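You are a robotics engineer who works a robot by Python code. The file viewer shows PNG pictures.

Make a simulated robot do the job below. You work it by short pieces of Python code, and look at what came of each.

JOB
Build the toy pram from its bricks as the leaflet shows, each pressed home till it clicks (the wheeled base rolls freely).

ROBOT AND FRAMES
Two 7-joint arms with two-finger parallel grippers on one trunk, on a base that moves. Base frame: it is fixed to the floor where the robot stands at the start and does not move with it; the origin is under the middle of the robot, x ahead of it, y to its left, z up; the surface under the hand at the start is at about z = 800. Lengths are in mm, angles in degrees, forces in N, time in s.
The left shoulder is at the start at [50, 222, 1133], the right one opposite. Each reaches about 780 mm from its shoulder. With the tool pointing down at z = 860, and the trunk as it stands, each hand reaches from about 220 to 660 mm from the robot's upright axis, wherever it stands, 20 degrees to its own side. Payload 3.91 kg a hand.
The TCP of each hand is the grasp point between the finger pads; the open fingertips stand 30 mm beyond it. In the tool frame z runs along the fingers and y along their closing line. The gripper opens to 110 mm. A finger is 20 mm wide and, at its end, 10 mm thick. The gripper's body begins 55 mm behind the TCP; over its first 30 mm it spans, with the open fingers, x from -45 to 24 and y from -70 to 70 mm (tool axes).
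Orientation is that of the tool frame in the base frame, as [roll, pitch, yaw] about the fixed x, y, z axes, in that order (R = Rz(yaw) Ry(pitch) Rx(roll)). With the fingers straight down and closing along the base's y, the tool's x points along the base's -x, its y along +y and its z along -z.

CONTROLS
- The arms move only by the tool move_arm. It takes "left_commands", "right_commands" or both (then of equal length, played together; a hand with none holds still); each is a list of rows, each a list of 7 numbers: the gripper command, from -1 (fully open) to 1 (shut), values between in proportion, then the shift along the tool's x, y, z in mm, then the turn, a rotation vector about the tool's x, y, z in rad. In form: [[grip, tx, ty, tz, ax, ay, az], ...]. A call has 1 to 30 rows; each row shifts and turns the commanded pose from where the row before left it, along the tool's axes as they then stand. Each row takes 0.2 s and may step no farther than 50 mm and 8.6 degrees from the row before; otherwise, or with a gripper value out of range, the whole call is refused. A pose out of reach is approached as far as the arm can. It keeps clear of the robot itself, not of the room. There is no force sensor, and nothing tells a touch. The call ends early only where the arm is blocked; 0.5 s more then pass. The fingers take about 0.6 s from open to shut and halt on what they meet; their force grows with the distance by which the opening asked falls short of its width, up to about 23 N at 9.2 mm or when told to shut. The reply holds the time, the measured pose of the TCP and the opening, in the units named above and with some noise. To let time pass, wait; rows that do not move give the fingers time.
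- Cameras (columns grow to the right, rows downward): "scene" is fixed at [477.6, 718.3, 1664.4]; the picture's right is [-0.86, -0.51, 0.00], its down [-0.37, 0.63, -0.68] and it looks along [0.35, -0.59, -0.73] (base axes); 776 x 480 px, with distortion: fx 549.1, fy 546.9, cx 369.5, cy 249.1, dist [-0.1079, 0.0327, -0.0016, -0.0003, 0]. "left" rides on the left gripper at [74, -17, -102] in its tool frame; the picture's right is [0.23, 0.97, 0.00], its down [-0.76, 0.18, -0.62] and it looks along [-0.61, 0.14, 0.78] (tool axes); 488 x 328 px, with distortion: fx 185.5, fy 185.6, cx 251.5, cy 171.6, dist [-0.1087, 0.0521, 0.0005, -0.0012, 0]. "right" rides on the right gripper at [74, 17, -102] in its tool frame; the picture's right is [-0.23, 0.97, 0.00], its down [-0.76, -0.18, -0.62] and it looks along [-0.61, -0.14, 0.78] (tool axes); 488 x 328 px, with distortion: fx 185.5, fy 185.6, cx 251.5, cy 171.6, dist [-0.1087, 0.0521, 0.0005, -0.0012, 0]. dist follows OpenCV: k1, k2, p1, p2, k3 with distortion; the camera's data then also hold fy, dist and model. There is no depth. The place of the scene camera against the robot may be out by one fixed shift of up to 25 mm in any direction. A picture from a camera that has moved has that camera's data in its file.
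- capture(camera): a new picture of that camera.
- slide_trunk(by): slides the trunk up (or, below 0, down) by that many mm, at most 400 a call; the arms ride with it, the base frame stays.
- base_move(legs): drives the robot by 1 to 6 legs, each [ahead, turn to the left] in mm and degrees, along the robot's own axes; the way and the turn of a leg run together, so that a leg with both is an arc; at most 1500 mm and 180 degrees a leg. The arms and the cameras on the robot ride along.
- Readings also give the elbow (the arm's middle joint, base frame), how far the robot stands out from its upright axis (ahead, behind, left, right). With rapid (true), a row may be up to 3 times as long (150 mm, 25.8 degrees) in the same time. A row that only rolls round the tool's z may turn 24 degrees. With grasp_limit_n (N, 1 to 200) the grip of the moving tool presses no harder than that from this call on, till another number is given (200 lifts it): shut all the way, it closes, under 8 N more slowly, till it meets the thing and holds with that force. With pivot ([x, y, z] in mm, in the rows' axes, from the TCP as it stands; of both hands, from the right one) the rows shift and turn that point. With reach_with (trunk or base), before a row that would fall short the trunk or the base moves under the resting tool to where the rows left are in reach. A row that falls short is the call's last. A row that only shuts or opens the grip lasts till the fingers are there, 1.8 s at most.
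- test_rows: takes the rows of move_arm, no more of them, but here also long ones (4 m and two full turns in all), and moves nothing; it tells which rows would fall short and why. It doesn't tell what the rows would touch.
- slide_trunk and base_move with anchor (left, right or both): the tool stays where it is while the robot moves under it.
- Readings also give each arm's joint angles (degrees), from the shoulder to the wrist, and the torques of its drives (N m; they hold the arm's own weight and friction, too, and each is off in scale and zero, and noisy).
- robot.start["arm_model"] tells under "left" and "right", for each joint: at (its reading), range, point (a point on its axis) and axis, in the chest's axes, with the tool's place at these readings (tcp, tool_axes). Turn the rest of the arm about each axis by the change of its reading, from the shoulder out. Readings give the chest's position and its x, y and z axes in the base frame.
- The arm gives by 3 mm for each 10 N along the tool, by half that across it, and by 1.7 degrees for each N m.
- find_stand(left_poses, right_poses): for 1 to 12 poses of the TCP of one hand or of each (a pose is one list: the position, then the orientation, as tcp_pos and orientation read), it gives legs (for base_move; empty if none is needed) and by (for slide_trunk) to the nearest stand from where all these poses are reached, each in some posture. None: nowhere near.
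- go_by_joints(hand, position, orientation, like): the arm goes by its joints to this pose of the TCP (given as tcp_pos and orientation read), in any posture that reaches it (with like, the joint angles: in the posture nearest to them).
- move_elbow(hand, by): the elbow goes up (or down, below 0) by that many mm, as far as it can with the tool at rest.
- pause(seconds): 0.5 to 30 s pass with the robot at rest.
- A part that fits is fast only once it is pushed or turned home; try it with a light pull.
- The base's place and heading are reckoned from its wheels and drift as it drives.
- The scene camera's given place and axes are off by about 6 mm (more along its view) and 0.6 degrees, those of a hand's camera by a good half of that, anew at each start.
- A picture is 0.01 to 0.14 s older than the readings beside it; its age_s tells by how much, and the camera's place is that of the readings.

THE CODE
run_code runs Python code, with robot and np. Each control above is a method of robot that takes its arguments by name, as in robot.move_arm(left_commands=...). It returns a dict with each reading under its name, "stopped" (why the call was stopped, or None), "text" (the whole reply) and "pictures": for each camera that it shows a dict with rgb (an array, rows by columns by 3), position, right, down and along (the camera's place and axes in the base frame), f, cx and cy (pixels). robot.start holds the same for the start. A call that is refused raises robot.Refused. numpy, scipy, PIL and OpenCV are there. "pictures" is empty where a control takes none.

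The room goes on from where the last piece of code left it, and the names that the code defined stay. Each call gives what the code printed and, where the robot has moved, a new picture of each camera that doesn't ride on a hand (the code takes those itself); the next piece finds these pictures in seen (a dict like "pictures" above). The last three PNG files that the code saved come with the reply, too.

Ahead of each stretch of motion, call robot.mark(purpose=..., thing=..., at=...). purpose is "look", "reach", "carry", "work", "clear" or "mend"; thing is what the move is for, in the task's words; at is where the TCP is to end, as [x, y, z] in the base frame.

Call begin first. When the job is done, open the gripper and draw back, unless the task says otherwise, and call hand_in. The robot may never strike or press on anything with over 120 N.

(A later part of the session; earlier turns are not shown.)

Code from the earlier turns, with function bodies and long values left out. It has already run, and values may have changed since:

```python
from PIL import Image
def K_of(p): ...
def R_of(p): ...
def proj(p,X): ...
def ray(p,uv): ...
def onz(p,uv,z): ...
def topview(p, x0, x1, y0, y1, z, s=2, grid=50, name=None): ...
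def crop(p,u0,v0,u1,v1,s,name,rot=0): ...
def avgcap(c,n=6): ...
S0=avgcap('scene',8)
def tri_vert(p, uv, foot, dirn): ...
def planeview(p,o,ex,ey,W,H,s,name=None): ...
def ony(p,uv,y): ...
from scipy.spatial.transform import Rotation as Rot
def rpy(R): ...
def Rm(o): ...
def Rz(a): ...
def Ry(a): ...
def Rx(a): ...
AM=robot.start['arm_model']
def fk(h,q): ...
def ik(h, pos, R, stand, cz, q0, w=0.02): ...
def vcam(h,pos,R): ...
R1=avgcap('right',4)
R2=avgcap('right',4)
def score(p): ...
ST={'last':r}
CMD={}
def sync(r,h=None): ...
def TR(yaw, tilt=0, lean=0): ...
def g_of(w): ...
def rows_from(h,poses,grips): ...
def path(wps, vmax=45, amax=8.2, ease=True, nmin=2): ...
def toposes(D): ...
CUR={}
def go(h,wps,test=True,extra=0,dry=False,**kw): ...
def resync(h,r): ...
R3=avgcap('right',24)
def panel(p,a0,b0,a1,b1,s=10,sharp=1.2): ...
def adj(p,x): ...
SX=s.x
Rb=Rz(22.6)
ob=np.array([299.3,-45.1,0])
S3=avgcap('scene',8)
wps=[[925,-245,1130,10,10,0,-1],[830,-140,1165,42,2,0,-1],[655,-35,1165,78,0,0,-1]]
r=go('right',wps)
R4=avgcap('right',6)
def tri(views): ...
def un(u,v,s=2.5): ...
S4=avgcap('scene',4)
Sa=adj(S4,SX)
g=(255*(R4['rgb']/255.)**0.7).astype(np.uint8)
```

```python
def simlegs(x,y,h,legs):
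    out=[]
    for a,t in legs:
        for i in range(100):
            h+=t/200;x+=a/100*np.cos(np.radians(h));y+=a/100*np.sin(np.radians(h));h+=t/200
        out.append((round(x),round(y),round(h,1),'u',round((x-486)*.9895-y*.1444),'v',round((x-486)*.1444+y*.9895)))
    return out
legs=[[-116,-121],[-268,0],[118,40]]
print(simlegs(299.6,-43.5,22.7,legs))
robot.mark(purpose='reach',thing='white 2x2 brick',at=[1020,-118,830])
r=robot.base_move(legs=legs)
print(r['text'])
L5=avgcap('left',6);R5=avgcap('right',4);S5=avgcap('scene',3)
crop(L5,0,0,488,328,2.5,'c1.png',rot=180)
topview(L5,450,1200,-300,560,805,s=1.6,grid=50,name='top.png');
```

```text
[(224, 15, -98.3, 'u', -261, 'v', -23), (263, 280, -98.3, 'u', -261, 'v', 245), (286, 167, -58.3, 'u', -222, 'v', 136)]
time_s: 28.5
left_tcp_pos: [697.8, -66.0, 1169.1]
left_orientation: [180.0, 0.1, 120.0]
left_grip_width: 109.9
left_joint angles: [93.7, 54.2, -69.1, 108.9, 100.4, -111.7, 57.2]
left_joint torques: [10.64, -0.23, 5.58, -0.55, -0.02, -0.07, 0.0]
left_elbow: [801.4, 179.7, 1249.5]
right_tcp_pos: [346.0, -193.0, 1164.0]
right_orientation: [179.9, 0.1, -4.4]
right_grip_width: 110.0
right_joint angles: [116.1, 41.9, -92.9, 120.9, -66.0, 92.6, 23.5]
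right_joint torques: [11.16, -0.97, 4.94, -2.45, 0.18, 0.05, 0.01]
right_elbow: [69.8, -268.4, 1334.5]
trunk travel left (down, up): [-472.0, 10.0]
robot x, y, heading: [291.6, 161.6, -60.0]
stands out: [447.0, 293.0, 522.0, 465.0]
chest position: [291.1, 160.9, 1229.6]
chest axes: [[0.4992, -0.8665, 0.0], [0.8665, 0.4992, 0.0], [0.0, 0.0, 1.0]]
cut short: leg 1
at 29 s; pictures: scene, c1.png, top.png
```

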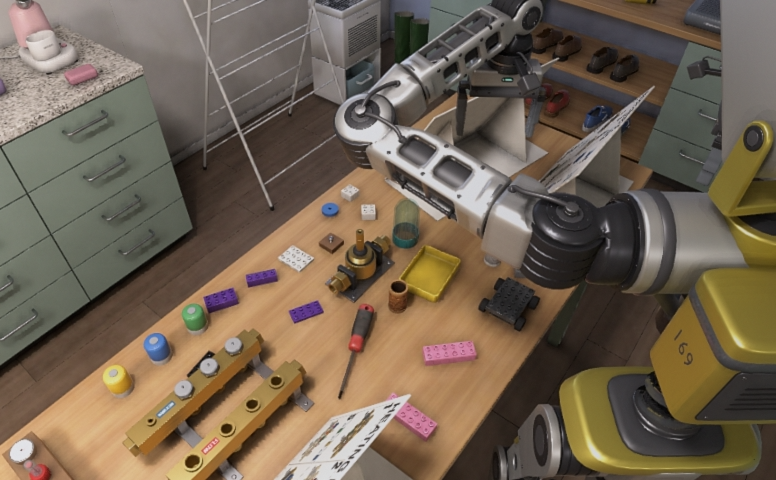

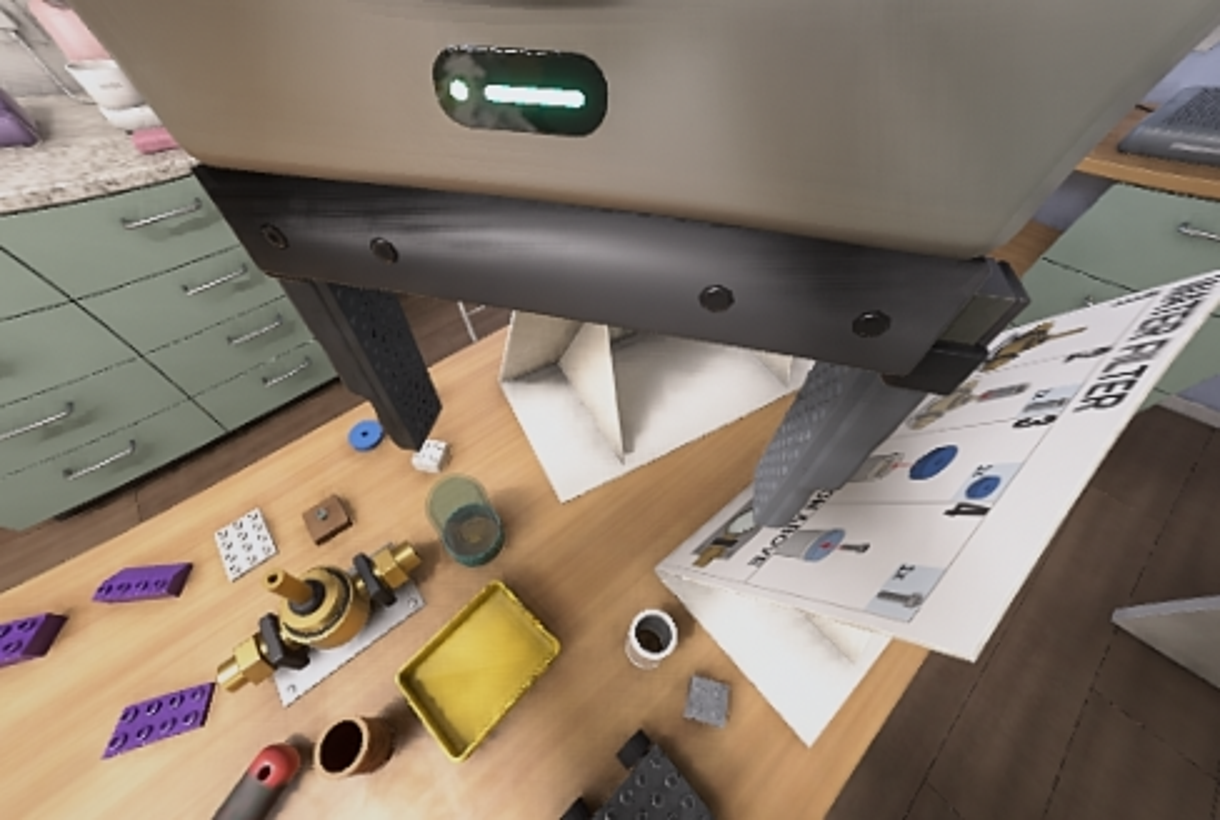

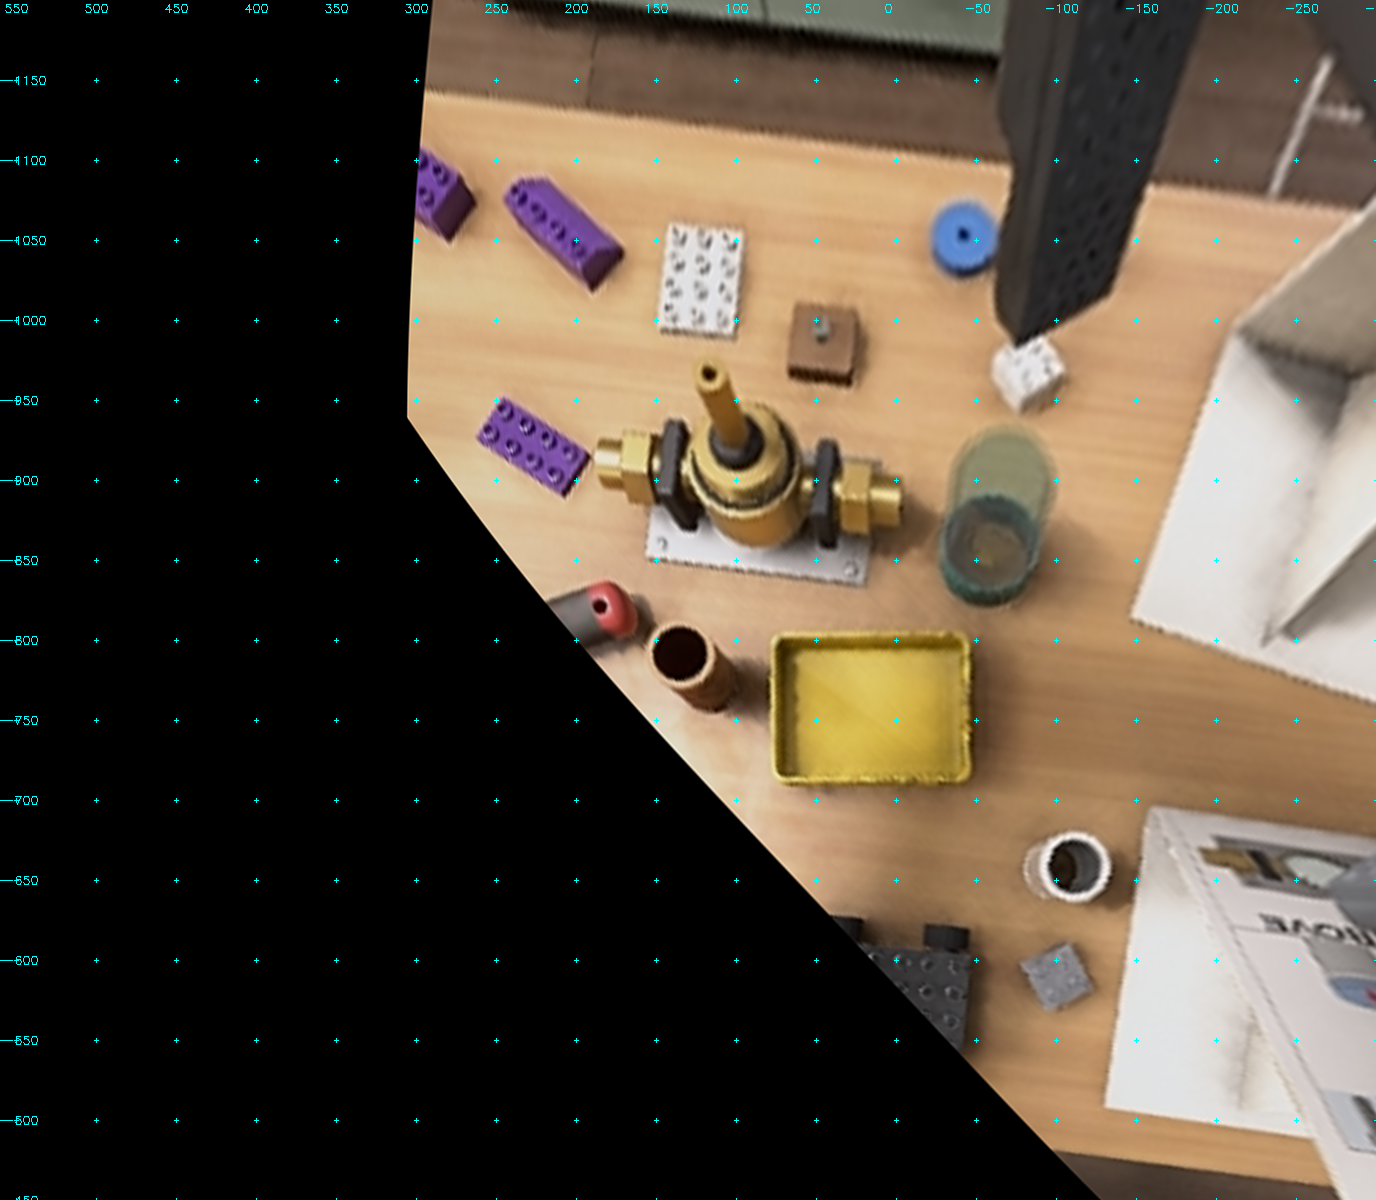

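```python
resync('left',r);resync('right',r);print(CUR)
stand=(291.1,160.9,-60.05)
def tcp_for(grasp,yaw,tilt,depth=22):
    return np.array(grasp,float)-TR(yaw,tilt)[:,2]*depth
# leaflet boards (bottom-near, top-near, top-far, bottom-far)
BOARDS={'valve':np.array([[693,-160,800],[550,-137,1052],[490,-535,1052],[633,-558,800]],float),
 'pram':np.array([[992,-213,800],[862,-165,1052],[722,-545,1052],[852,-593,800]],float),
 'heat':np.array([[750,400,800],[607,420,1052],[662,816,1052],[805,796,800]],float)}
BP={k:np.array([B[0]+a*(B[1]-B[0])+b*(B[3]-B[0]) for a in np.linspace(0,1,25) for b in np.linspace(0,1,35)]) for k,B in BOARDS.items()}
ALLB=np.vstack(list(BP.values()))
def segd(a,b,Q):
    t=np.clip((Q-a)@(b-a)/((b-a)@(b-a)),0,1);return np.linalg.norm(Q-a-t[:,None]*(b-a),axis=1).min()
def boxd(lo,hi,Ql):
    return np.linalg.norm(np.maximum(0,np.maximum(np.array(lo)-Ql,Ql-np.array(hi))),axis=1).min()
def clear(pts,pos,R,Q=None):
    Q=ALLB if Q is None else Q
    Ql=(Q-pos)@R
    return dict(upper=round(segd(pts[1],pts[3],Q)-60),fore=round(segd(pts[3],pts[5],Q)-55),
      hand=round(min(boxd([-45,-70,-130],[30,70,-55],Ql),boxd([-72,-35,-190],[45,35,-105],Ql),boxd([45,-42,-125],[100,42,-85],Ql),boxd([-12,-70,-55],[12,70,30],Ql))))
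keys=[('w2',[1037,-118,811],-5,-30),('pl_w',[580,-19,841],-95,-30),('w1',[964,-82,811],-60,-25),('pl_w',[583,13,841],-95,-25),
 ('pk1',[630,180,811],35,0),('pl_pk',[597,-4,860],85,0),('pk2',[632,332,811],84,-20),('pl_pk2',[565,-2,860],-5,-20),
 ('plate',[1024,122,804],-94,0),('plate',[1024,122,804],86,0),('pl',[582,5,872],-95,0),('grey',[590,-100,811],-65,-25),('plg',[585,45,880],-95,-25),
 ('purple',[1085,297,811],-37,-25),('plp',[578,-35,880],-95,-25),('black',[1017,432,804],0,0),('plb',[586,53,892],-95,0),
 ('slope',[1052,205,811],-42,-20),('pls',[578,-35,898],-95,-20),('pplate',[920,227,804],-35,0),('plpp',[580,-19,910],-95,0)]
for cz_ in [1230,1180]:
  print(cz_)
  q=[100,70,-70,40,-65,80,0]
  for nm,g,yaw,tilt in keys:
    pos=tcp_for(g,yaw,tilt,24);R=TR(yaw,tilt)
    q,e,pts=ik('left',pos,R,stand,cz_,q)
    print(nm,round(e,1),q.round(),'elbow',pts[3].round(),clear(pts,pos,R))
```

```text
{'right': [np.float64(346.0), np.float64(-193.0), np.float64(1164.0), np.float64(-4.399999999999987), np.float64(0.09999999999999377), np.float64(-0.09999999999999418), np.float64(-1.0)], 'left': [np.float64(697.8), np.float64(-66.0), np.float64(1169.1), np.float64(-240.0), np.float64(0.1000000000000065), np.float64(0.0), -1]}
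1230
w2 1.1 [  66.   23. -101.    8.  -98.   44.   53.] elbow [ 722.   58. 1111.] {'upper': 206, 'fore': 23, 'hand': 10}
pl_w 0.2 [  23.   65.  -73.  135. -162.   56.   45.] elbow [ 766.  305. 1099.] {'upper': 122, 'fore': 140, 'hand': 91}
w1 0.0 [  40.   54.  -51.   62. -114.   49.    2.] elbow [ 773.  230. 1093.] {'upper': 161, 'fore': 118, 'hand': 55}
pl_w 0.0 [   8.   66.  -58.  138. -158.   60.   38.] elbow [ 753.  334. 1095.] {'upper': 100, 'fore': 114, 'hand': 111}
pk1 0.0 [  -4.   86.  -59.  139. -147.   58.  164.] elbow [ 769.  369. 1193.] {'upper': 137, 'fore': 126, 'hand': 137}
pl_pk 21.7 [  -5.   17.  -16.  129. -162.  113.  170.] elbow [578. 277. 944.] {'upper': 98, 'fore': 103, 'hand': 65}
pk2 2.1 [ -64.   18.   24.  137. -162.   94.  143.] elbow [ 473.  490. 1090.] {'upper': 85, 'fore': 18, 'hand': 26}
pl_pk2 0.1 [  40.   36.  -82.  131. -148.  113.  140.] elbow [ 729.  168. 1039.] {'upper': 177, 'fore': 98, 'hand': 76}
plate 0.1 [  42.   59.  -48.   38. -103.   71.  -62.] elbow [ 783.  248. 1115.] {'upper': 160, 'fore': 195, 'hand': 218}
plate 0.0 [  39.   57.  -39.   37. -109.   73.  117.] elbow [ 780.  247. 1107.] {'upper': 158, 'fore': 190, 'hand': 246}
pl 29.0 [  -9.   16.  -16.  134.   15. -113.  170.] elbow [562. 289. 943.] {'upper': 96, 'fore': 101, 'hand': 46}
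grey 0.0 [-14. -20.  -5. 118. -17. -79. 170.] elbow [394. 219. 955.] {'upper': 192, 'fore': 69, 'hand': 5}
plg 25.4 [ -27.   -8.   14.  142.   21. -100.  135.] elbow [419. 310. 957.] {'upper': 149, 'fore': 165, 'hand': 141}
purple 0.1 [  7.  49.  50.  39.  41. -67. 133.] elbow [ 730.  317. 1050.] {'upper': 84, 'fore': 89, 'hand': 246}
plp 0.0 [-15.  12. -10. 138.  17. -97. 166.] elbow [533. 307. 943.] {'upper': 99, 'fore': 106, 'hand': 61}
black 0.4 [  7.  65.  29.  12.  50. -73. 163.] elbow [ 762.  338. 1116.] {'upper': 110, 'fore': 129, 'hand': 222}
plb 32.5 [ -17.   22.   -9.  142.   22. -113.  170.] elbow [571. 335. 959.] {'upper': 51, 'fore': 56, 'hand': 93}
slope 0.0 [  4.  46.  33.  56.  44. -71. 151.] elbow [ 716.  314. 1033.] {'upper': 72, 'fore': 77, 'hand': 267}
pls 0.0 [  -8.   12.  -13.  139.   17. -108.  170.] elbow [551. 275. 938.] {'upper': 114, 'fore': 120, 'hand': 48}
pplate 0.0 [ -8.  34.  40.  84.  31. -99. 169.] elbow [653. 332. 990.] {'upper': 23, 'fore': 28, 'hand': 209}
plpp 52.5 [  -5.   15.  -16.  136.   17. -113.  170.] elbow [569. 271. 941.] {'upper': 108, 'fore': 113, 'hand': 20}
1180
w2 0.0 [  72.   37.  -97.   35. -113.   53.   68.] elbow [ 769.  106. 1102.] {'upper': 187, 'fore': 23, 'hand': 10}
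pl_w 4.6 [  61.   68. -105.  142. -156.   55.   57.] elbow [ 797.  268. 1113.] {'upper': 141, 'fore': 170, 'hand': 91}
w1 0.0 [  63.   63.  -84.   70. -100.   44.   10.] elbow [ 799.  236. 1111.] {'upper': 154, 'fore': 118, 'hand': 55}
pl_w 17.9 [  37.   72.  -78.  142. -146.   59.   42.] elbow [ 783.  306. 1093.] {'upper': 116, 'fore': 148, 'hand': 111}
pk1 21.7 [  21.   94.  -76.  142. -132.   56.  156.] elbow [ 769.  373. 1181.] {'upper': 116, 'fore': 127, 'hand': 137}
pl_pk 48.8 [  -6.   20.  -12.  137. -157.  113.  170.] elbow [588. 286. 898.] {'upper': 95, 'fore': 100, 'hand': 65}
pk2 19.5 [ -64.   19.   32.  142. -154.  102.  141.] elbow [ 478.  491. 1042.] {'upper': 64, 'fore': 15, 'hand': 26}
pl_pk2 0.1 [  58.   36.  -90.  137. -132.  113.  151.] elbow [ 754.  125. 1045.] {'upper': 180, 'fore': 98, 'hand': 76}
plate 0.1 [ 51.  68. -65.  48. -93.  72. -57.] elbow [ 794.  273. 1106.] {'upper': 137, 'fore': 183, 'hand': 218}
plate 0.0 [ 50.  68. -63.  48. -93.  73. 123.] elbow [ 794.  273. 1105.] {'upper': 137, 'fore': 182, 'hand': 246}
pl 107.6 [ 114.   49. -145.  117.  120.  -47.  170.] elbow [ 794.  172. 1247.] {'upper': 189, 'fore': 119, 'hand': 46}
grey 91.9 [  83.   44. -145.  127.  162.   56.  132.] elbow [ 790.  141. 1137.] {'upper': 184, 'fore': 162, 'hand': 5}
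plg 82.3 [  81.   82. -145.  142.  162.   34.   80.] elbow [ 787.  334. 1156.] {'upper': 124, 'fore': 133, 'hand': 141}
purple 0.0 [  88.   90. -138.   50.  150.  -34.  134.] elbow [ 773.  366. 1165.] {'upper': 112, 'fore': 152, 'hand': 246}
plp 97.1 [ 112.   72. -145.  129.   99.  -27.  170.] elbow [ 801.  282. 1202.] {'upper': 159, 'fore': 184, 'hand': 61}
black 0.1 [  76.   88. -145.   35.  155.  -57.  166.] elbow [ 775.  362. 1159.] {'upper': 112, 'fore': 152, 'hand': 222}
plb 108.8 [ 124.  103. -145.  142.   83.  -68.  170.] elbow [ 742.  408. 1134.] {'upper': 73, 'fore': 102, 'hand': 93}
slope 0.0 [ 106.   88. -145.   64.  117.  -36.  162.] elbow [ 778.  356. 1170.] {'upper': 119, 'fore': 162, 'hand': 267}
pls 100.6 [ 117.   65. -145.  126.  108.  -33.  170.] elbow [ 802.  249. 1228.] {'upper': 174, 'fore': 164, 'hand': 48}
pplate 0.1 [-40. 118. -32.  90. 147. -26. 170.] elbow [ 789.  276. 1270.] {'upper': 176, 'fore': 252, 'hand': 209}
plpp 77.6 [-41. 145.  13. 129. 137. -28. 170.] elbow [ 742.  159. 1353.] {'upper': 190, 'fore': 142, 'hand': 20}
at 29 s; pictures: none, as the robot has not moved
```

```python
def axes_at(h,q):
    m=AM[h];R=np.eye(3);out=[]
    for i in range(7):
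        a=np.array(m['axis'][i],float);a/=np.linalg.norm(a);out.append(R@a)
        R=R@Rot.from_rotvec(a*np.radians(q[i]-m['at'][i])).as_matrix()
    return np.array(out)
Z={}
for h in ['left','right']:
    p,R,pts=fk(h,np.zeros(7));Z[h]=(axes_at(h,np.zeros(7)),p,R,pts);print(h,Z[h][0].round(3),p.round(1),R.round(3),pts.round(1),sep='\n')
```

```text
left
[[ 0. -1.  0.]
 [ 1.  0. -0.]
 [ 0.  0.  1.]
 [ 0. -1.  0.]
 [-0.  0.  1.]
 [ 0. -1.  0.]
 [-0.  0.  1.]]
[  49.9  222.2 -775.6]
[[-1. -0.  0.]
 [-0.  1. -0.]
 [-0. -0. -1.]]
[[  50.   157.8    0. ]
 [  50.   222.2    0. ]
 [  50.   222.2  -89.3]
 [  70.   222.2 -297.6]
 [  50.   222.2 -389.7]
 [  50.   222.2 -585.6]
 [  50.   222.2 -640.6]]
right
[[ 0. -1.  0.]
 [-1.  0.  0.]
 [-0. -0. -1.]
 [ 0. -1.  0.]
 [-0. -0. -1.]
 [ 0. -1.  0.]
 [ 0. -0. -1.]]
[  50.  -222.4 -775.6]
[[-1.  0.  0.]
 [ 0.  1. -0.]
 [-0. -0. -1.]]
[[  50.  -157.8    0. ]
 [  50.  -222.2    0. ]
 [  49.9 -222.3  -89.3]
 [  70.  -222.3 -297.6]
 [  50.  -222.3 -389.8]
 [  50.  -222.4 -585.6]
 [  50.  -222.4 -640.6]]
at 29 s; pictures: none, as the robot has not moved
```

```python
import warnings;warnings.filterwarnings('ignore')
RG=np.array(AM['left']['range'])
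def aik(h,pos,R,stand,cz,sw,flip):
    # sw: swivel deg, 0 = elbow outward level, 90 = up, -90 = down
    sg=1 if h=='left' else -1
    Rb=Rz(stand[2]);o=np.array([stand[0],stand[1],cz])
    Rc=Rb.T@R;w=Rb.T@(np.array(pos,float)-o)-Rc[:,2]*190-np.array([50,222.2*sg,0])
    L=np.linalg.norm(w);e0=np.array([20,0,-297.6]);f0=np.array([-20,0,-288.])
    l1,l2=np.linalg.norm(e0),np.linalg.norm(f0)
    if L>l1+l2 or L<100: return None
    q4=np.degrees(np.arccos((L*L-l1*l1-l2*l2)/(2*l1*l2)))+np.degrees(np.arctan2(20,297.6)+np.arctan2(20,288))
    # check sign of offset
    best=None
    for qq in [q4,q4-2*np.degrees(np.arctan2(20,297.6)+np.arctan2(20,288))]:
        w0=e0+Ry(-qq)@f0
        if abs(np.linalg.norm(w0)-L)<0.5: best=qq;break
    q4=best;w0=e0+Ry(-q4)@f0
    n=w/L;side=np.cross([0,0,1],n)*sg;side/=np.linalg.norm(side);up=np.cross(n,side)*sg
    d=np.cos(np.radians(sw))*side+np.sin(np.radians(sw))*up
    n0=w0/L;d0=e0-(e0@n0)*n0;d0/=np.linalg.norm(d0)
    Rs=np.c_[n,d,np.cross(n,d)]@np.c_[n0,d0,np.cross(n0,d0)].T
    a=Rot.from_matrix(Rs).as_euler('YXZ',degrees=True)
    sols=[np.array([-a[0],sg*a[1],sg*a[2]]),np.array([-a[0]+180,sg*(180-a[1]),sg*(a[2]+180)])]
    Rw=(Rs@Ry(-q4)).T@Rc@np.diag([-1,1,-1.])
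    b=Rot.from_matrix(Rw).as_euler('ZYZ',degrees=True)
    wq=np.array([sg*b[0],-b[1],sg*b[2]])
    if not flip: wq=np.array([wq[0]+180,-wq[1],wq[2]+180])
    out=[]
    for s in sols:
        q=(np.r_[s,q4,wq]+180)%360-180
        out.append((np.min(np.minimum(q-RG[:,0],RG[:,1]-q)),q))
    m,q=max(out,key=lambda t:t[0])
    sh=o+Rb@np.array([50,222.2*sg,0]);pts=np.array([sh,sh,sh,sh+Rb@Rs@e0,sh,sh+Rb@w,sh+Rb@w])
    return m,q,pts
def swivel_of(h,r):
    sg=1 if h=='left' else -1
    st=r['chest position'];hd=r['robot x, y, heading'][2];sh=np.array(st)+Rz(hd)@np.array([50,222.2*sg,0])
    w=np.array(r[h+'_tcp_pos'])-Rm(r[h+'_orientation'])[:,2]*190-sh;n=w/np.linalg.norm(w)
    side=np.cross([0,0,1],n)*sg;side/=np.linalg.norm(side);up=np.cross(n,side)*sg
    e=np.array(r[h+'_elbow'])-sh;return np.degrees(np.arctan2(e@up,e@side))
sw=swivel_of('left',r);print(sw,aik('left',r['left_tcp_pos'],Rm(r['left_orientation']),stand,1229.6,sw,True)[1],r['left_joint angles'])
sw=swivel_of('right',r);print(sw,aik('right',r['right_tcp_pos'],Rm(r['right_orientation']),stand,1229.6,sw,False)[1],r['right_joint angles'])
def table(h,keys,cz_,sws=(-30,0,20,40,60,80),flips=(False,True)):
  for nm,g,yaw,tilt in keys:
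    pos=tcp_for(g,yaw,tilt,24);R=TR(yaw,tilt)
    for fl in flips:
      s=f'{nm:7s} {"F" if fl else "N"} '
      for sw in sws:
        o=aik(h,pos,R,stand,cz_,sw,fl)
        if o is None: s+=' far';break
        c=clear(o[2],pos,R)
        s+=f'|{sw}: m{o[0]:.0f} c{min(c["upper"],c["fore"])} ({o[1][2]:.0f},{o[1][4]:.0f},{o[1][5]:.0f},{o[1][6]:.0f})'
      print(s)
table('left',keys,1215,sws=(0,30,60))
```

```text
-12.951829516495103 [  93.84   54.13  -69.26  108.94  100.34 -111.62   57.25] [93.7, 54.2, -69.1, 108.9, 100.4, -111.7, 57.2]
9.853979772726795 [116.71  42.1  -93.41 120.87 -65.62  92.51  23.04] [116.1, 41.9, -92.9, 120.9, -66.0, 92.6, 23.5]
w2      N |0: m20 c23 (-81,-122,50,60)|30: m20 c23 (-114,-94,44,63)|60: m2 c23 (-145,-64,39,61)
w2      F |0: m20 c23 (-81,58,-50,-120)|30: m20 c23 (-114,86,-44,-117)|60: m2 c23 (-145,116,-39,-119)
pl_w    N |0: m2 c139 (-90,-162,55,53)|30: m-10 c173 (-146,-174,49,88)|60: m-10 c173 (13,171,50,126)
pl_w    F |0: m6 c139 (-90,18,-55,-127)|30: m1 c173 (-146,6,-49,-92)|60: m-10 c173 (13,-9,-50,-54)
w1      N |0: m57 c118 (-67,-107,45,6)|30: m29 c118 (-118,-83,29,9)|60: m-10 c118 (-157,-37,15,-13)
w1      F |0: m-2 c118 (-67,73,-45,-174)|30: m1 c118 (-118,97,-29,-171)|60: m-10 c118 (-157,143,-15,167)
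pl_w    N |0: m3 c128 (-82,-158,59,48)|30: m-5 c189 (-147,-169,50,82)|60: m-11 c189 (11,175,48,120)
pl_w    F |0: m3 c128 (-82,22,-59,-132)|30: m-0 c189 (-147,11,-50,-98)|60: m-9 c189 (11,-5,-48,-60)
pk1     N |0: m2 c21 (4,-144,76,137)|30: m2 c120 (-17,-145,59,162)|60: m-3 c176 (-3,-156,45,-166)
pk1     F |0: m2 c21 (4,36,-76,-43)|30: m2 c120 (-17,35,-59,-18)|60: m-3 c176 (-3,24,-45,14)
pl_pk   N |0: m14 c88 (-98,-117,79,-137)|30: m8 c88 (-139,-110,53,-124)|60: m-14 c88 (-161,-109,27,-110)
pl_pk   F |0: m14 c88 (-98,63,-79,43)|30: m8 c88 (-139,70,-53,56)|60: m-14 c88 (-161,71,-27,70)
pk2     N |0: m-3 c1 (23,-158,92,151)|30: m-13 c3 (-160,-151,80,177)|60: m3 c65 (-144,-149,65,-157)
pk2     F |0: m-3 c1 (23,22,-92,-29)|30: m-13 c3 (-160,29,-80,-3)|60: m3 c65 (-144,31,-65,23)
pl_pk2  N |0: m11 c98 (-112,-129,97,161)|30: m-5 c94 (-136,-119,74,177)|60: m-4 c94 (-151,-114,49,-169)
pl_pk2  F |0: m11 c98 (-112,51,-97,-19)|30: m11 c94 (-136,61,-74,-3)|60: m-4 c94 (-151,66,-49,11)
plate   N |0: m39 c153 (-55,-98,71,-60)|30: m39 c172 (-104,-69,60,-61)|60: m-1 c189 (-148,-37,52,-69)
plate   F |0: m39 c153 (-55,82,-71,120)|30: m39 c172 (-104,111,-60,119)|60: m-1 c189 (-148,143,-52,111)
plate   N |0: m39 c153 (-55,-98,71,120)|30: m39 c172 (-104,-69,60,119)|60: m-1 c189 (-148,-37,52,111)
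plate   F |0: m39 c153 (-55,82,-71,-60)|30: m39 c172 (-104,111,-60,-61)|60: m-1 c189 (-148,143,-52,-69)
pl      N |0: m11 c94 (-100,-117,80,48)|30: m8 c94 (-139,-111,54,60)|60: m-13 c94 (-160,-111,28,75)
pl      F |0: m11 c94 (-100,63,-80,-132)|30: m8 c94 (-139,69,-54,-120)|60: m-13 c94 (-160,69,-28,-105)
grey    N |0: m11 c69 (-107,-153,71,91)|30: m9 c69 (-138,-150,58,117)|60: m-11 c66 (-158,-154,45,146)
grey    F |0: m24 c69 (-107,27,-71,-89)|30: m9 c69 (-138,30,-58,-63)|60: m-11 c66 (-158,26,-45,-34)
plg     N |0: m-6 c106 (-46,-154,61,40)|30: m-10 c186 (23,-166,51,74)|60: m-10 c210 (4,174,49,112)
plg     F |0: m-6 c106 (-46,26,-61,-140)|30: m-10 c186 (23,14,-51,-106)|60: m-6 c210 (4,-6,-49,-68)
purple  N |0: m41 c79 (9,-83,48,-35)|30: m41 c109 (-24,-51,38,-42)|60: m26 c139 (-121,-9,32,-58)
purple  F |0: m27 c79 (9,97,-48,145)|30: m34 c109 (-24,129,-38,138)|60: m-7 c139 (-121,171,-32,122)
plp     N |0: m4 c142 (-98,-145,63,53)|30: m2 c142 (-145,-153,48,83)|60: m-11 c142 (15,-173,40,123)
plp     F |0: m4 c142 (-98,35,-63,-127)|30: m2 c142 (-145,27,-48,-97)|60: m-11 c142 (15,7,-40,-57)
black   N |0: m21 c90 (7,-94,71,-10)|30: m21 c102 (-25,-64,65,-11)|60: m21 c116 (-75,-33,60,-15)
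black   F |0: m2 c90 (7,86,-71,170)|30: m3 c102 (-25,116,-65,169)|60: m7 c116 (-75,147,-60,165)
plb     N |0: m0 c146 (-97,-119,82,47)|30: m0 c146 (-145,-115,56,61)|60: m-10 c146 (15,-122,31,81)
plb     F |0: m0 c146 (-97,61,-82,-133)|30: m0 c146 (-145,65,-56,-119)|60: m-10 c146 (15,58,-31,-99)
slope   N |0: m55 c88 (-0,-96,51,-16)|30: m57 c130 (-54,-68,37,-19)|60: m-11 c167 (15,-24,26,-39)
slope   F |0: m8 c88 (-0,84,-51,164)|30: m11 c130 (-54,112,-37,161)|60: m-11 c167 (15,156,-26,141)
pls     N |0: m3 c129 (-98,-134,69,52)|30: m3 c129 (-143,-138,48,76)|60: m-12 c129 (17,-158,32,114)
pls     F |0: m3 c129 (-98,46,-69,-128)|30: m3 c129 (-143,42,-48,-104)|60: m-12 c129 (17,22,-32,-66)
pplate  N |0: m29 c57 (22,-108,72,12)|30: m7 c127 (-140,-88,51,15)|60: m26 c178 (-21,-59,32,7)
pplate  F |0: m4 c57 (22,72,-72,-168)|30: m7 c127 (-140,92,-51,-165)|60: m-1 c178 (-21,121,-32,-173)
plpp    N |0: m12 c86 (-97,-108,83,48)|30: m12 c86 (-135,-99,56,55)|60: m-9 c86 (-156,-90,28,58)
plpp    F |0: m12 c86 (-97,72,-83,-132)|30: m12 c86 (-135,81,-56,-125)|60: m-9 c86 (-156,90,-28,-122)
at 29 s; pictures: none, as the robot has not moved
```

```python
Sa0=adj(S0,SX)
print('pram top',tri([(Sa0,[433,117]),(R4,un(140,458)),(R2,[56,162]),(R3,un(742,283))]))
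print('pram bot',tri([(Sa0,[386,179]),(R4,un(202,606)),(R2,[138.5,145.5]),(L5,un(500,380))]))
print('valve top',tri([(Sa0,[578.5,175.5]),(R4,un(685,320)),(L5,un(977,660)),(R1,[207,185])]))
print('valve bot',tri([(Sa0,[488.5,235.5]),(R4,un(510,535)),(L5,un(656,570)),(R1,[234,161])]))
print('heat top',onz(Sa0,[[410.5,394.5]],1052),onz(Sa0,[[331,417]],800),onz(R2,[[380,95]],800))
print('bowl top',tri([(Sa0,[406,199]),(R4,un(278,712)),(L5,un(452,473))]))
print('spindle top',tri([(Sa0,[359.5,231]),(L5,un(273,580)),(R2,[242.5,150.5])]))
print('filter top',tri([(Sa0,[496.5,241]),(L5,un(654,633)),(R4,un(563,553))]))
```

```text
pram top (array([ 859.39, -173.95, 1060.02]), [[-0.5, -0.0], [-1.6, -1.4], [4.1, 3.1], [5.7, 1.6]])
pram bot (array([ 981.58, -207.03,  819.31]), [[-0.1, -0.6], [-1.1, -0.8], [-0.2, 1.6], [-1.0, -0.7]])
valve top (array([ 542.82, -140.68, 1062.8 ]), [[-1.1, -1.0], [1.3, 0.2], [-4.7, -0.6], [2.2, -2.7]])
valve bot (array([ 690.76, -164.99,  800.92]), [[-1.9, 0.4], [-0.2, 0.6], [-2.2, 0.2], [1.0, 0.2]])
heat top [[ 606.5   411.47 1052.  ]] [[755.1  393.91 800.  ]] [[743.72 399.5  800.  ]]
bowl top (array([861.81, -65.15, 917.92]), [[-2.3, -1.8], [-4.4, 3.4], [0.8, -0.9]])
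spindle top (array([881.54,  81.71, 928.87]), [[1.0, 0.7], [-0.7, 1.1], [0.8, 0.8]])
filter top (array([ 654.53, -101.59,  860.51]), [[-0.8, -0.4], [-1.4, -0.4], [0.1, -0.7]])
at 29 s; pictures: none, as the robot has not moved
```

```python
BOARDS={'valve':np.array([[691,-163,800],[543,-138,1062],[483,-535,1062],[631,-560,800]],float),
 'pram':np.array([[990,-213,800],[859,-168,1060],[719,-548,1060],[850,-593,800]],float),
 'heat':np.array([[748,397,800],[606,414,1060],[661,812,1060],[803,795,800]],float)}
BP={k:np.array([B[0]+a*(B[1]-B[0])+b*(B[3]-B[0]) for a in np.linspace(0,1,40) for b in np.linspace(0,1,45)]) for k,B in BOARDS.items()}
ALLB=np.vstack(list(BP.values()))
qs=np.array(r['left_joint angles'])
def fkw(h,q,stand,cz):
    p,R,pts=fk(h,q);Rb=Rz(stand[2]);o=np.array([stand[0],stand[1],cz]);return Rb@p+o,Rb@R,pts@Rb.T+o
for end in [[930,0,1130],[950,20,1110]]:
  o=aik('left',end,TR(-5,-20),stand,1229.6,0,False);print(o[0],o[1])
  for t in np.linspace(0,1,11):
    p,R,pts=fkw('left',qs+t*(o[1]-qs),stand,1229.6);print(round(t,1),p.round(),R[:,2].round(2),pts[3].round(),clear(pts,p,R))
for cz_ in [1120,1135]:
  for tilt in [-20,-22]:
    pos=tcp_for([1037,-118,811],-5,tilt,24);o=aik('left',pos,TR(-5,tilt),stand,cz_,10,False);print(cz_,tilt,o and (o[0],o[1],clear(o[2],pos,TR(-5,tilt))))
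```

```text
23.21552147518429 [ 116.05   73.08 -107.35   94.22 -101.4    91.78   74.03]
0.0 [ 698.  -66. 1169.] [-0. -0. -1.] [ 802.  180. 1249.] {'upper': 204, 'fore': 288, 'hand': 127}
0.1 [ 750. -142. 1186.] [ 0.19 -0.41 -0.89] [ 803.  190. 1254.] {'upper': 203, 'fore': 285, 'hand': 116}
0.2 [ 802. -197. 1240.] [ 0.39 -0.71 -0.59] [ 804.  200. 1259.] {'upper': 202, 'fore': 280, 'hand': 142}
0.3 [ 828. -226. 1311.] [ 0.44 -0.88 -0.19] [ 805.  211. 1263.] {'upper': 201, 'fore': 273, 'hand': 180}
0.4 [ 817. -233. 1369.] [ 0.29 -0.95  0.14] [ 805.  221. 1266.] {'upper': 200, 'fore': 266, 'hand': 205}
0.5 [ 782. -231. 1388.] [ 0.02 -0.97  0.26] [ 804.  232. 1269.] {'upper': 199, 'fore': 259, 'hand': 204}
0.6 [ 749. -222. 1356.] [-0.25 -0.96  0.12] [ 804.  242. 1271.] {'upper': 197, 'fore': 254, 'hand': 195}
0.7 [ 746. -202. 1286.] [-0.36 -0.91 -0.22] [ 803.  253. 1272.] {'upper': 195, 'fore': 250, 'hand': 176}
0.8 [ 786. -162. 1205.] [-0.24 -0.75 -0.62] [ 802.  263. 1272.] {'upper': 193, 'fore': 248, 'hand': 98}
0.9 [ 856.  -93. 1146.] [ 0.04 -0.45 -0.89] [ 800.  274. 1271.] {'upper': 190, 'fore': 247, 'hand': 81}
1.0 [ 930.   -0. 1130.] [ 0.34 -0.03 -0.94] [ 799.  284. 1270.] {'upper': 188, 'fore': 248, 'hand': 123}
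26.37233789470605 [ 114.13   76.49 -107.91   93.09 -103.08   88.63   70.39]
0.0 [ 698.  -66. 1169.] [-0. -0. -1.] [ 802.  180. 1249.] {'upper': 204, 'fore': 288, 'hand': 127}
0.1 [ 753. -140. 1184.] [ 0.2  -0.4  -0.89] [ 804.  192. 1253.] {'upper': 203, 'fore': 284, 'hand': 114}
0.2 [ 811. -193. 1235.] [ 0.4  -0.69 -0.6 ] [ 805.  204. 1257.] {'upper': 201, 'fore': 277, 'hand': 139}
0.3 [ 842. -219. 1304.] [ 0.47 -0.86 -0.21] [ 805.  216. 1260.] {'upper': 200, 'fore': 267, 'hand': 175}
0.4 [ 838. -226. 1360.] [ 0.35 -0.93  0.12] [ 805.  228. 1263.] {'upper': 198, 'fore': 259, 'hand': 194}
0.5 [ 808. -224. 1378.] [ 0.08 -0.96  0.25] [ 805.  240. 1264.] {'upper': 196, 'fore': 252, 'hand': 192}
0.6 [ 778. -216. 1346.] [-0.17 -0.98  0.12] [ 804.  252. 1265.] {'upper': 194, 'fore': 246, 'hand': 186}
0.7 [ 777. -197. 1276.] [-0.28 -0.94 -0.21] [ 803.  264. 1265.] {'upper': 191, 'fore': 243, 'hand': 160}
0.8 [ 814. -153. 1194.] [-0.19 -0.78 -0.6 ] [ 801.  276. 1264.] {'upper': 188, 'fore': 241, 'hand': 75}
0.9 [ 881.  -79. 1131.] [ 0.07 -0.47 -0.88] [ 799.  288. 1262.] {'upper': 185, 'fore': 242, 'hand': 73}
1.0 [ 950.   20. 1110.] [ 0.34 -0.03 -0.94] [ 797.  299. 1260.] {'upper': 181, 'fore': 244, 'hand': 146}
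1120 -20 (np.float64(25.157942044968394), array([ 79.87,  36.16, -96.17,  27.16, -98.69,  63.81,  51.04]), {'upper': 158, 'fore': 45, 'hand': 18})
1120 -22 (np.float64(30.57371468977402), array([  79.83,   38.41,  -96.3 ,   32.57, -102.09,   62.88,   55.41]), {'upper': 157, 'fore': 40, 'hand': 15})
1135 -20 (np.float64(21.30889833238882), array([ 77.91,  34.16, -95.35,  23.31, -98.25,  62.18,  49.38]), {'upper': 162, 'fore': 45, 'hand': 18})
1135 -22 (np.float64(27.589488303403584), array([  77.86,   36.84,  -95.47,   29.59, -101.98,   61.26,   54.34]), {'upper': 162, 'fore': 40, 'hand': 15})
at 29 s; pictures: none, as the robot has not moved
```

```python
end=[930,10,1160];Re=TR(-5,-20)
o=aik('left',end,Re,stand,1229.6,0,False);print(o[1])
robot.mark(purpose='reach',thing='white 2x2 brick',at=[1029,-117,834])
try:
    r=robot.go_by_joints(hand='left',position=end,orientation=rpy(Re),like=o[1].tolist())
    print(r['text']);resync('left',r);CUR['left'][3]=(CUR['left'][3]+180)%360-180;print(CUR['left'])
except robot.Refused as e: print('refused',e)
```

```text
[ 126.79   72.87 -114.87   93.8   -98.3    94.05   72.25]
time_s: 34.5
left_tcp_pos: [931.2, 9.2, 1160.1]
left_orientation: [179.9, -20.0, -5.2]
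left_grip_width: 109.9
left_joint angles: [122.2, 73.5, -109.2, 93.6, -99.8, 95.4, 71.7]
left_joint torques: [8.39, -5.91, 5.66, -0.23, -0.44, 0.0, 0.03]
left_elbow: [797.1, 291.7, 1276.6]
right_tcp_pos: [346.1, -193.0, 1164.0]
right_orientation: [179.9, 0.2, -4.4]
right_grip_width: 110.0
right_joint angles: [116.2, 41.9, -92.9, 120.9, -65.9, 92.7, 23.4]
right_joint torques: [11.08, -1.0, 4.79, -2.69, 0.19, 0.01, -0.01]
right_elbow: [69.8, -268.4, 1334.5]
trunk travel left (down, up): [-472.0, 10.0]
robot x, y, heading: [291.7, 161.5, -59.9]
stands out: [514.0, 293.0, 562.0, 465.0]
chest position: [291.1, 160.9, 1229.3]
chest axes: [[0.4993, -0.8664, 0.0001], [0.8664, 0.4993, -0.0001], [0.0, 0.0002, 1.0]]
[np.float64(931.2), np.float64(9.2), np.float64(1160.1), np.float64(-5.199999999999989), np.float64(-20.000000000000004), np.float64(-0.09999999999999816), -1]
at 34 s; pictures: scene
```

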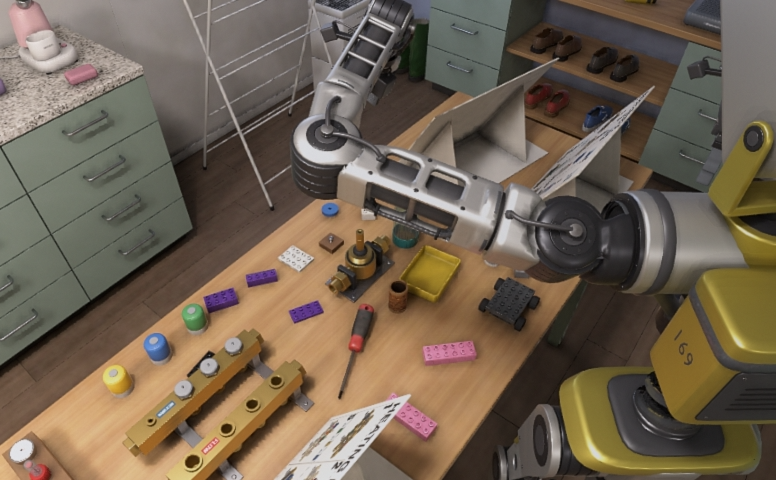

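```python
L6=avgcap('left',6)
robot.mark(purpose='reach',thing='white 2x2 brick',at=[1029,-117,834])
r=robot.slide_trunk(by=-100);print(r['text'])
def shiftcmd(dz):
    for h in ['left','right']:
        CUR[h][2]+=dz;CMD[h]=(CMD[h][0]+np.array([0,0,dz]),CMD[h][1])
resync('left',r);resync('right',r)
L7=avgcap('left',6)
crop(L7,0,0,488,328,2.5,'c1.png',rot=180)
Image.fromarray(np.vstack([topview(p,860,1160,-260,480,819,s=2,grid=50) for p in [L6,L7]])).save('top.png')
```

```text
time_s: 36.2
left_tcp_pos: [930.1, 10.4, 1061.8]
left_orientation: [-179.9, -20.1, -5.0]
left_grip_width: 109.9
left_joint angles: [123.3, 73.3, -110.5, 93.7, -99.4, 95.2, 71.8]
left_joint torques: [8.33, -5.15, 6.21, -0.08, -0.41, -0.2, 0.04]
left_elbow: [794.8, 287.3, 1180.8]
right_tcp_pos: [345.1, -193.2, 1065.4]
right_orientation: [179.9, 0.1, -4.4]
right_grip_width: 110.0
right_joint angles: [116.2, 41.9, -92.8, 120.8, -65.9, 92.8, 23.4]
right_joint torques: [10.67, -1.01, 4.35, -2.04, 0.01, -0.03, 0.0]
right_elbow: [68.5, -268.3, 1232.7]
trunk travel left (down, up): [-372.0, 110.0]
robot x, y, heading: [291.7, 161.5, -59.9]
stands out: [514.0, 293.0, 562.0, 466.0]
chest position: [289.8, 160.2, 1129.5]
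chest axes: [[0.4993, -0.8664, 0.0002], [0.8664, 0.4993, 0.0001], [-0.0001, 0.0001, 1.0]]
at 36 s; pictures: scene, c1.png, top.png
```

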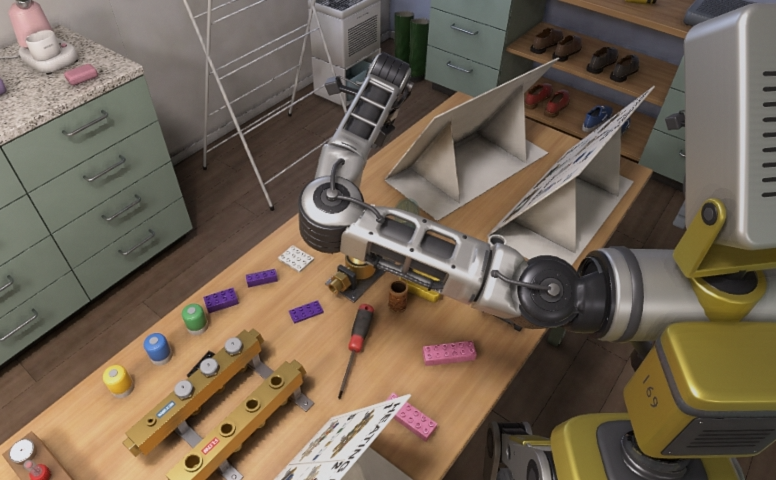

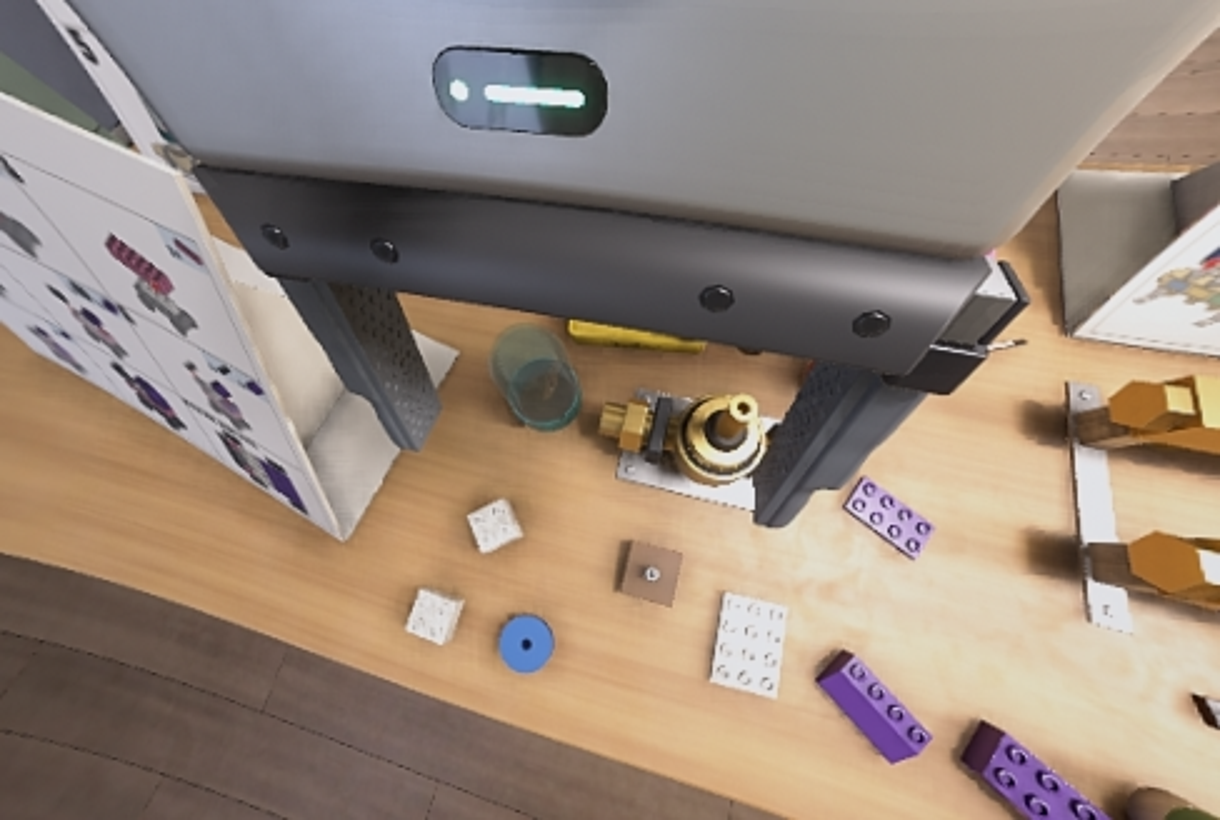

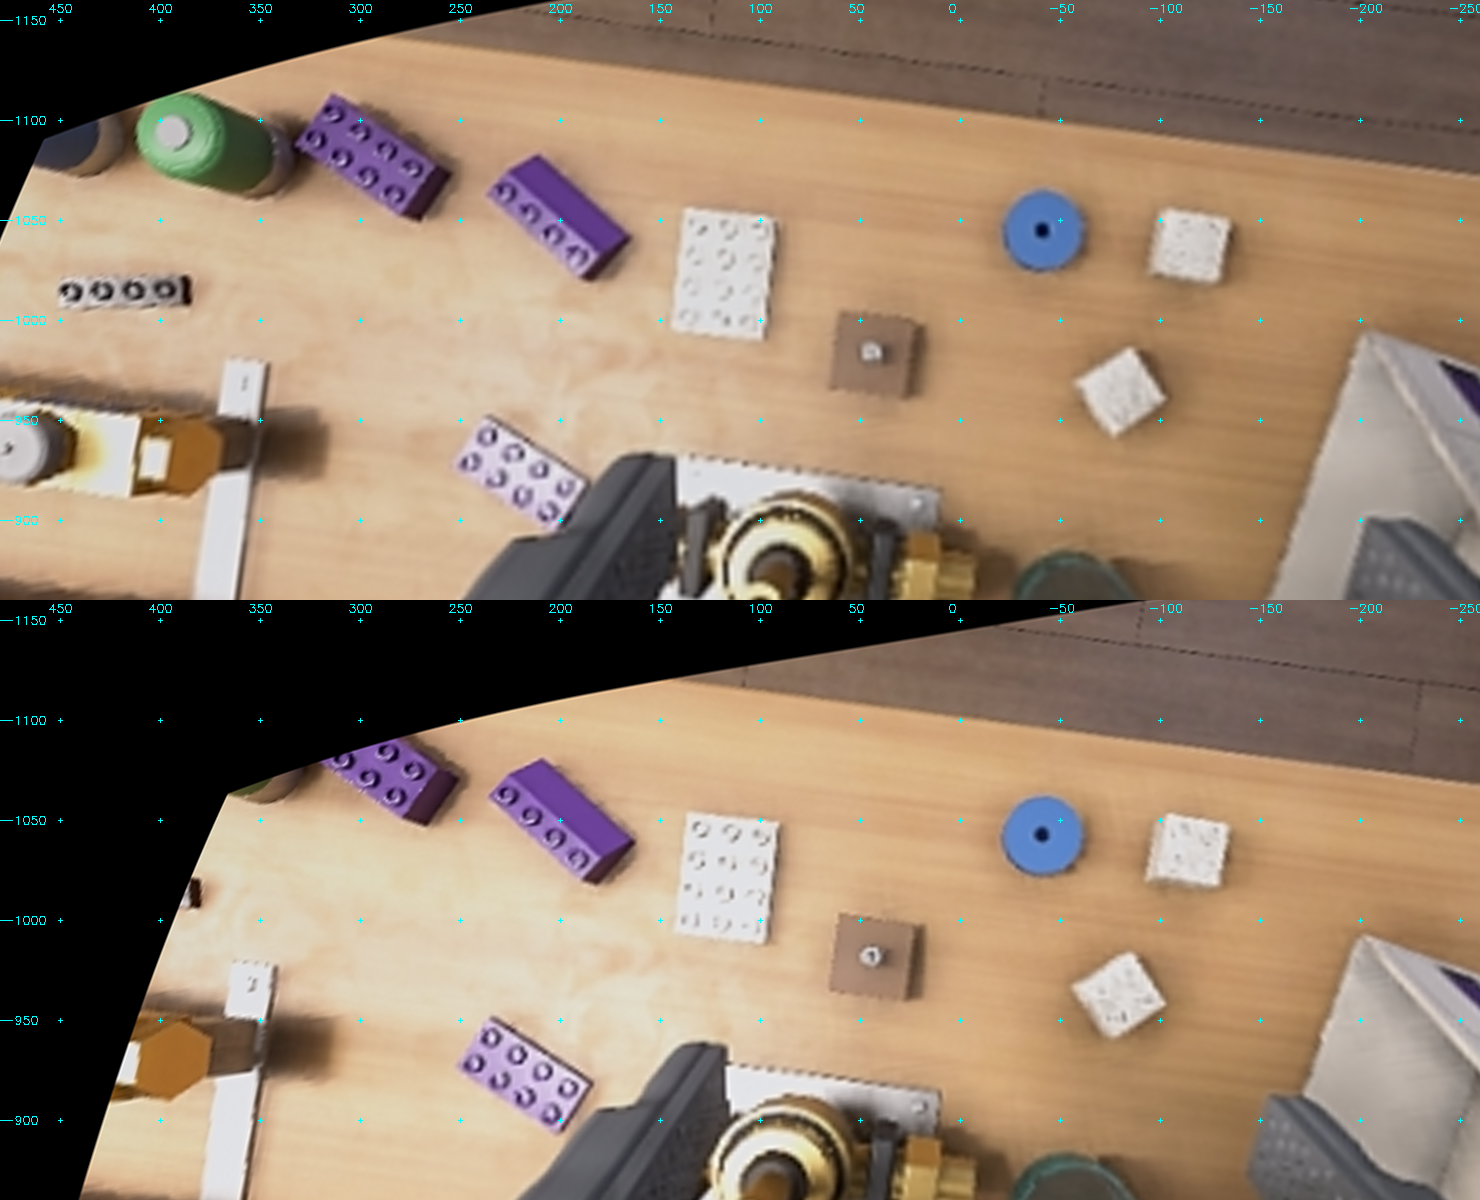

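```python
def W_(tip,yaw,tilt,w,lean=0):
    return list(np.array(tip,float)-30*TR(yaw,tilt,lean)[:,2])+[yaw,tilt,lean,g_of(w) if w>=0 else 1]
def check(h,wps,sw=None,flip=False,cz=None,step=2):
    r=ST['last'];cz=cz or r['chest position'][2];st=(r['chest position'][0],r['chest position'][1],r['robot x, y, heading'][2])
    q=r[h+'_joint angles'];D=path([CUR[h]]+[list(w) for w in wps])
    for i,d in enumerate(D):
        q,e,pts=ik(h,d[:3],TR(*d[3:6]),st,cz,q)
        if i%step==0 or i==len(D)-1: print(d.round(1),q.round(),'e',round(e,1),'elb',pts[3].round(),clear(pts,d[:3],TR(*d[3:6])))
wps=[W_([1015,-55,960],-6,-20,75),W_([1036,-112,852],-6,-20,56)]
check('left',wps,step=1)
robot.mark(purpose='reach',thing='white 2x2 brick',at=[1027,-117,838])
r=go('left',wps);print(r['text'])
L8=avgcap('left',8)
crop(L8,0,0,488,328,3,'c1.png',rot=180)
```

```text
[ 945.5   -0.1 1052.5   -5.2  -20.1    0.1   -0.9] [ 121.   71. -111.   89.  -99.   92.   70.] e 0.0 elb [ 796.  278. 1183.] {'upper': 130, 'fore': 190, 'hand': 109}
[ 973.9  -21.  1030.8   -5.7  -20.     0.    -0.7] [ 116.   66. -112.   79.  -98.   86.   66.] e 0.0 elb [ 800.  251. 1184.] {'upper': 138, 'fore': 165, 'hand': 96}
[ 996.9  -42.7 1003.9   -6.   -20.     0.    -0.5] [ 111.   61. -112.   70.  -97.   80.   62.] e 0.0 elb [ 801.  221. 1180.] {'upper': 146, 'fore': 139, 'hand': 87}
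[1010.6  -64.8  971.6   -6.   -20.     0.    -0.3] [ 105.   56. -112.   61.  -95.   75.   61.] e 0.0 elb [ 800.  191. 1169.] {'upper': 152, 'fore': 112, 'hand': 73}
[1019.9  -84.7  936.3   -6.   -20.     0.    -0.2] [  99.   50. -112.   52.  -93.   70.   58.] e 0.0 elb [ 797.  160. 1153.] {'upper': 156, 'fore': 88, 'hand': 58}
[1025.1 -102.6  899.2   -6.   -20.     0.    -0.1] [  92.   44. -111.   43.  -91.   66.   56.] e 0.0 elb [ 789.  130. 1131.] {'upper': 159, 'fore': 69, 'hand': 41}
[1025.8 -110.9  880.2   -6.   -20.     0.    -0. ] [  89.   41. -110.   38.  -90.   64.   54.] e 0.0 elb [ 783.  115. 1119.] {'upper': 160, 'fore': 60, 'hand': 31}
time_s: 38.5
left_tcp_pos: [1025.2, -110.7, 878.8]
left_orientation: [179.9, -19.7, -6.0]
left_grip_width: 56.1
left_joint angles: [88.3, 41.5, -108.7, 37.8, -91.2, 64.6, 54.4]
left_joint torques: [13.84, -0.24, 3.62, -1.69, -0.23, -0.16, -0.04]
left_elbow: [781.9, 113.9, 1115.7]
right_tcp_pos: [346.3, -192.7, 1062.9]
right_orientation: [179.9, 0.2, -4.4]
right_grip_width: 110.0
right_joint angles: [116.1, 41.9, -92.9, 120.9, -66.0, 92.7, 23.5]
right_joint torques: [10.98, -1.18, 4.86, -2.77, 0.11, 0.04, -0.05]
right_elbow: [68.5, -268.3, 1232.7]
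left joints allow a turn about the tool's z of: [220.0, -110.0]
trunk travel left (down, up): [-372.0, 110.0]
robot x, y, heading: [291.7, 161.5, -59.9]
stands out: [650.0, 293.0, 560.0, 466.0]
chest position: [289.9, 160.1, 1129.5]
chest axes: [[0.4993, -0.8664, 0.0], [0.8664, 0.4993, 0.0], [0.0, 0.0, 1.0]]
at 39 s; pictures: scene, c1.png
```

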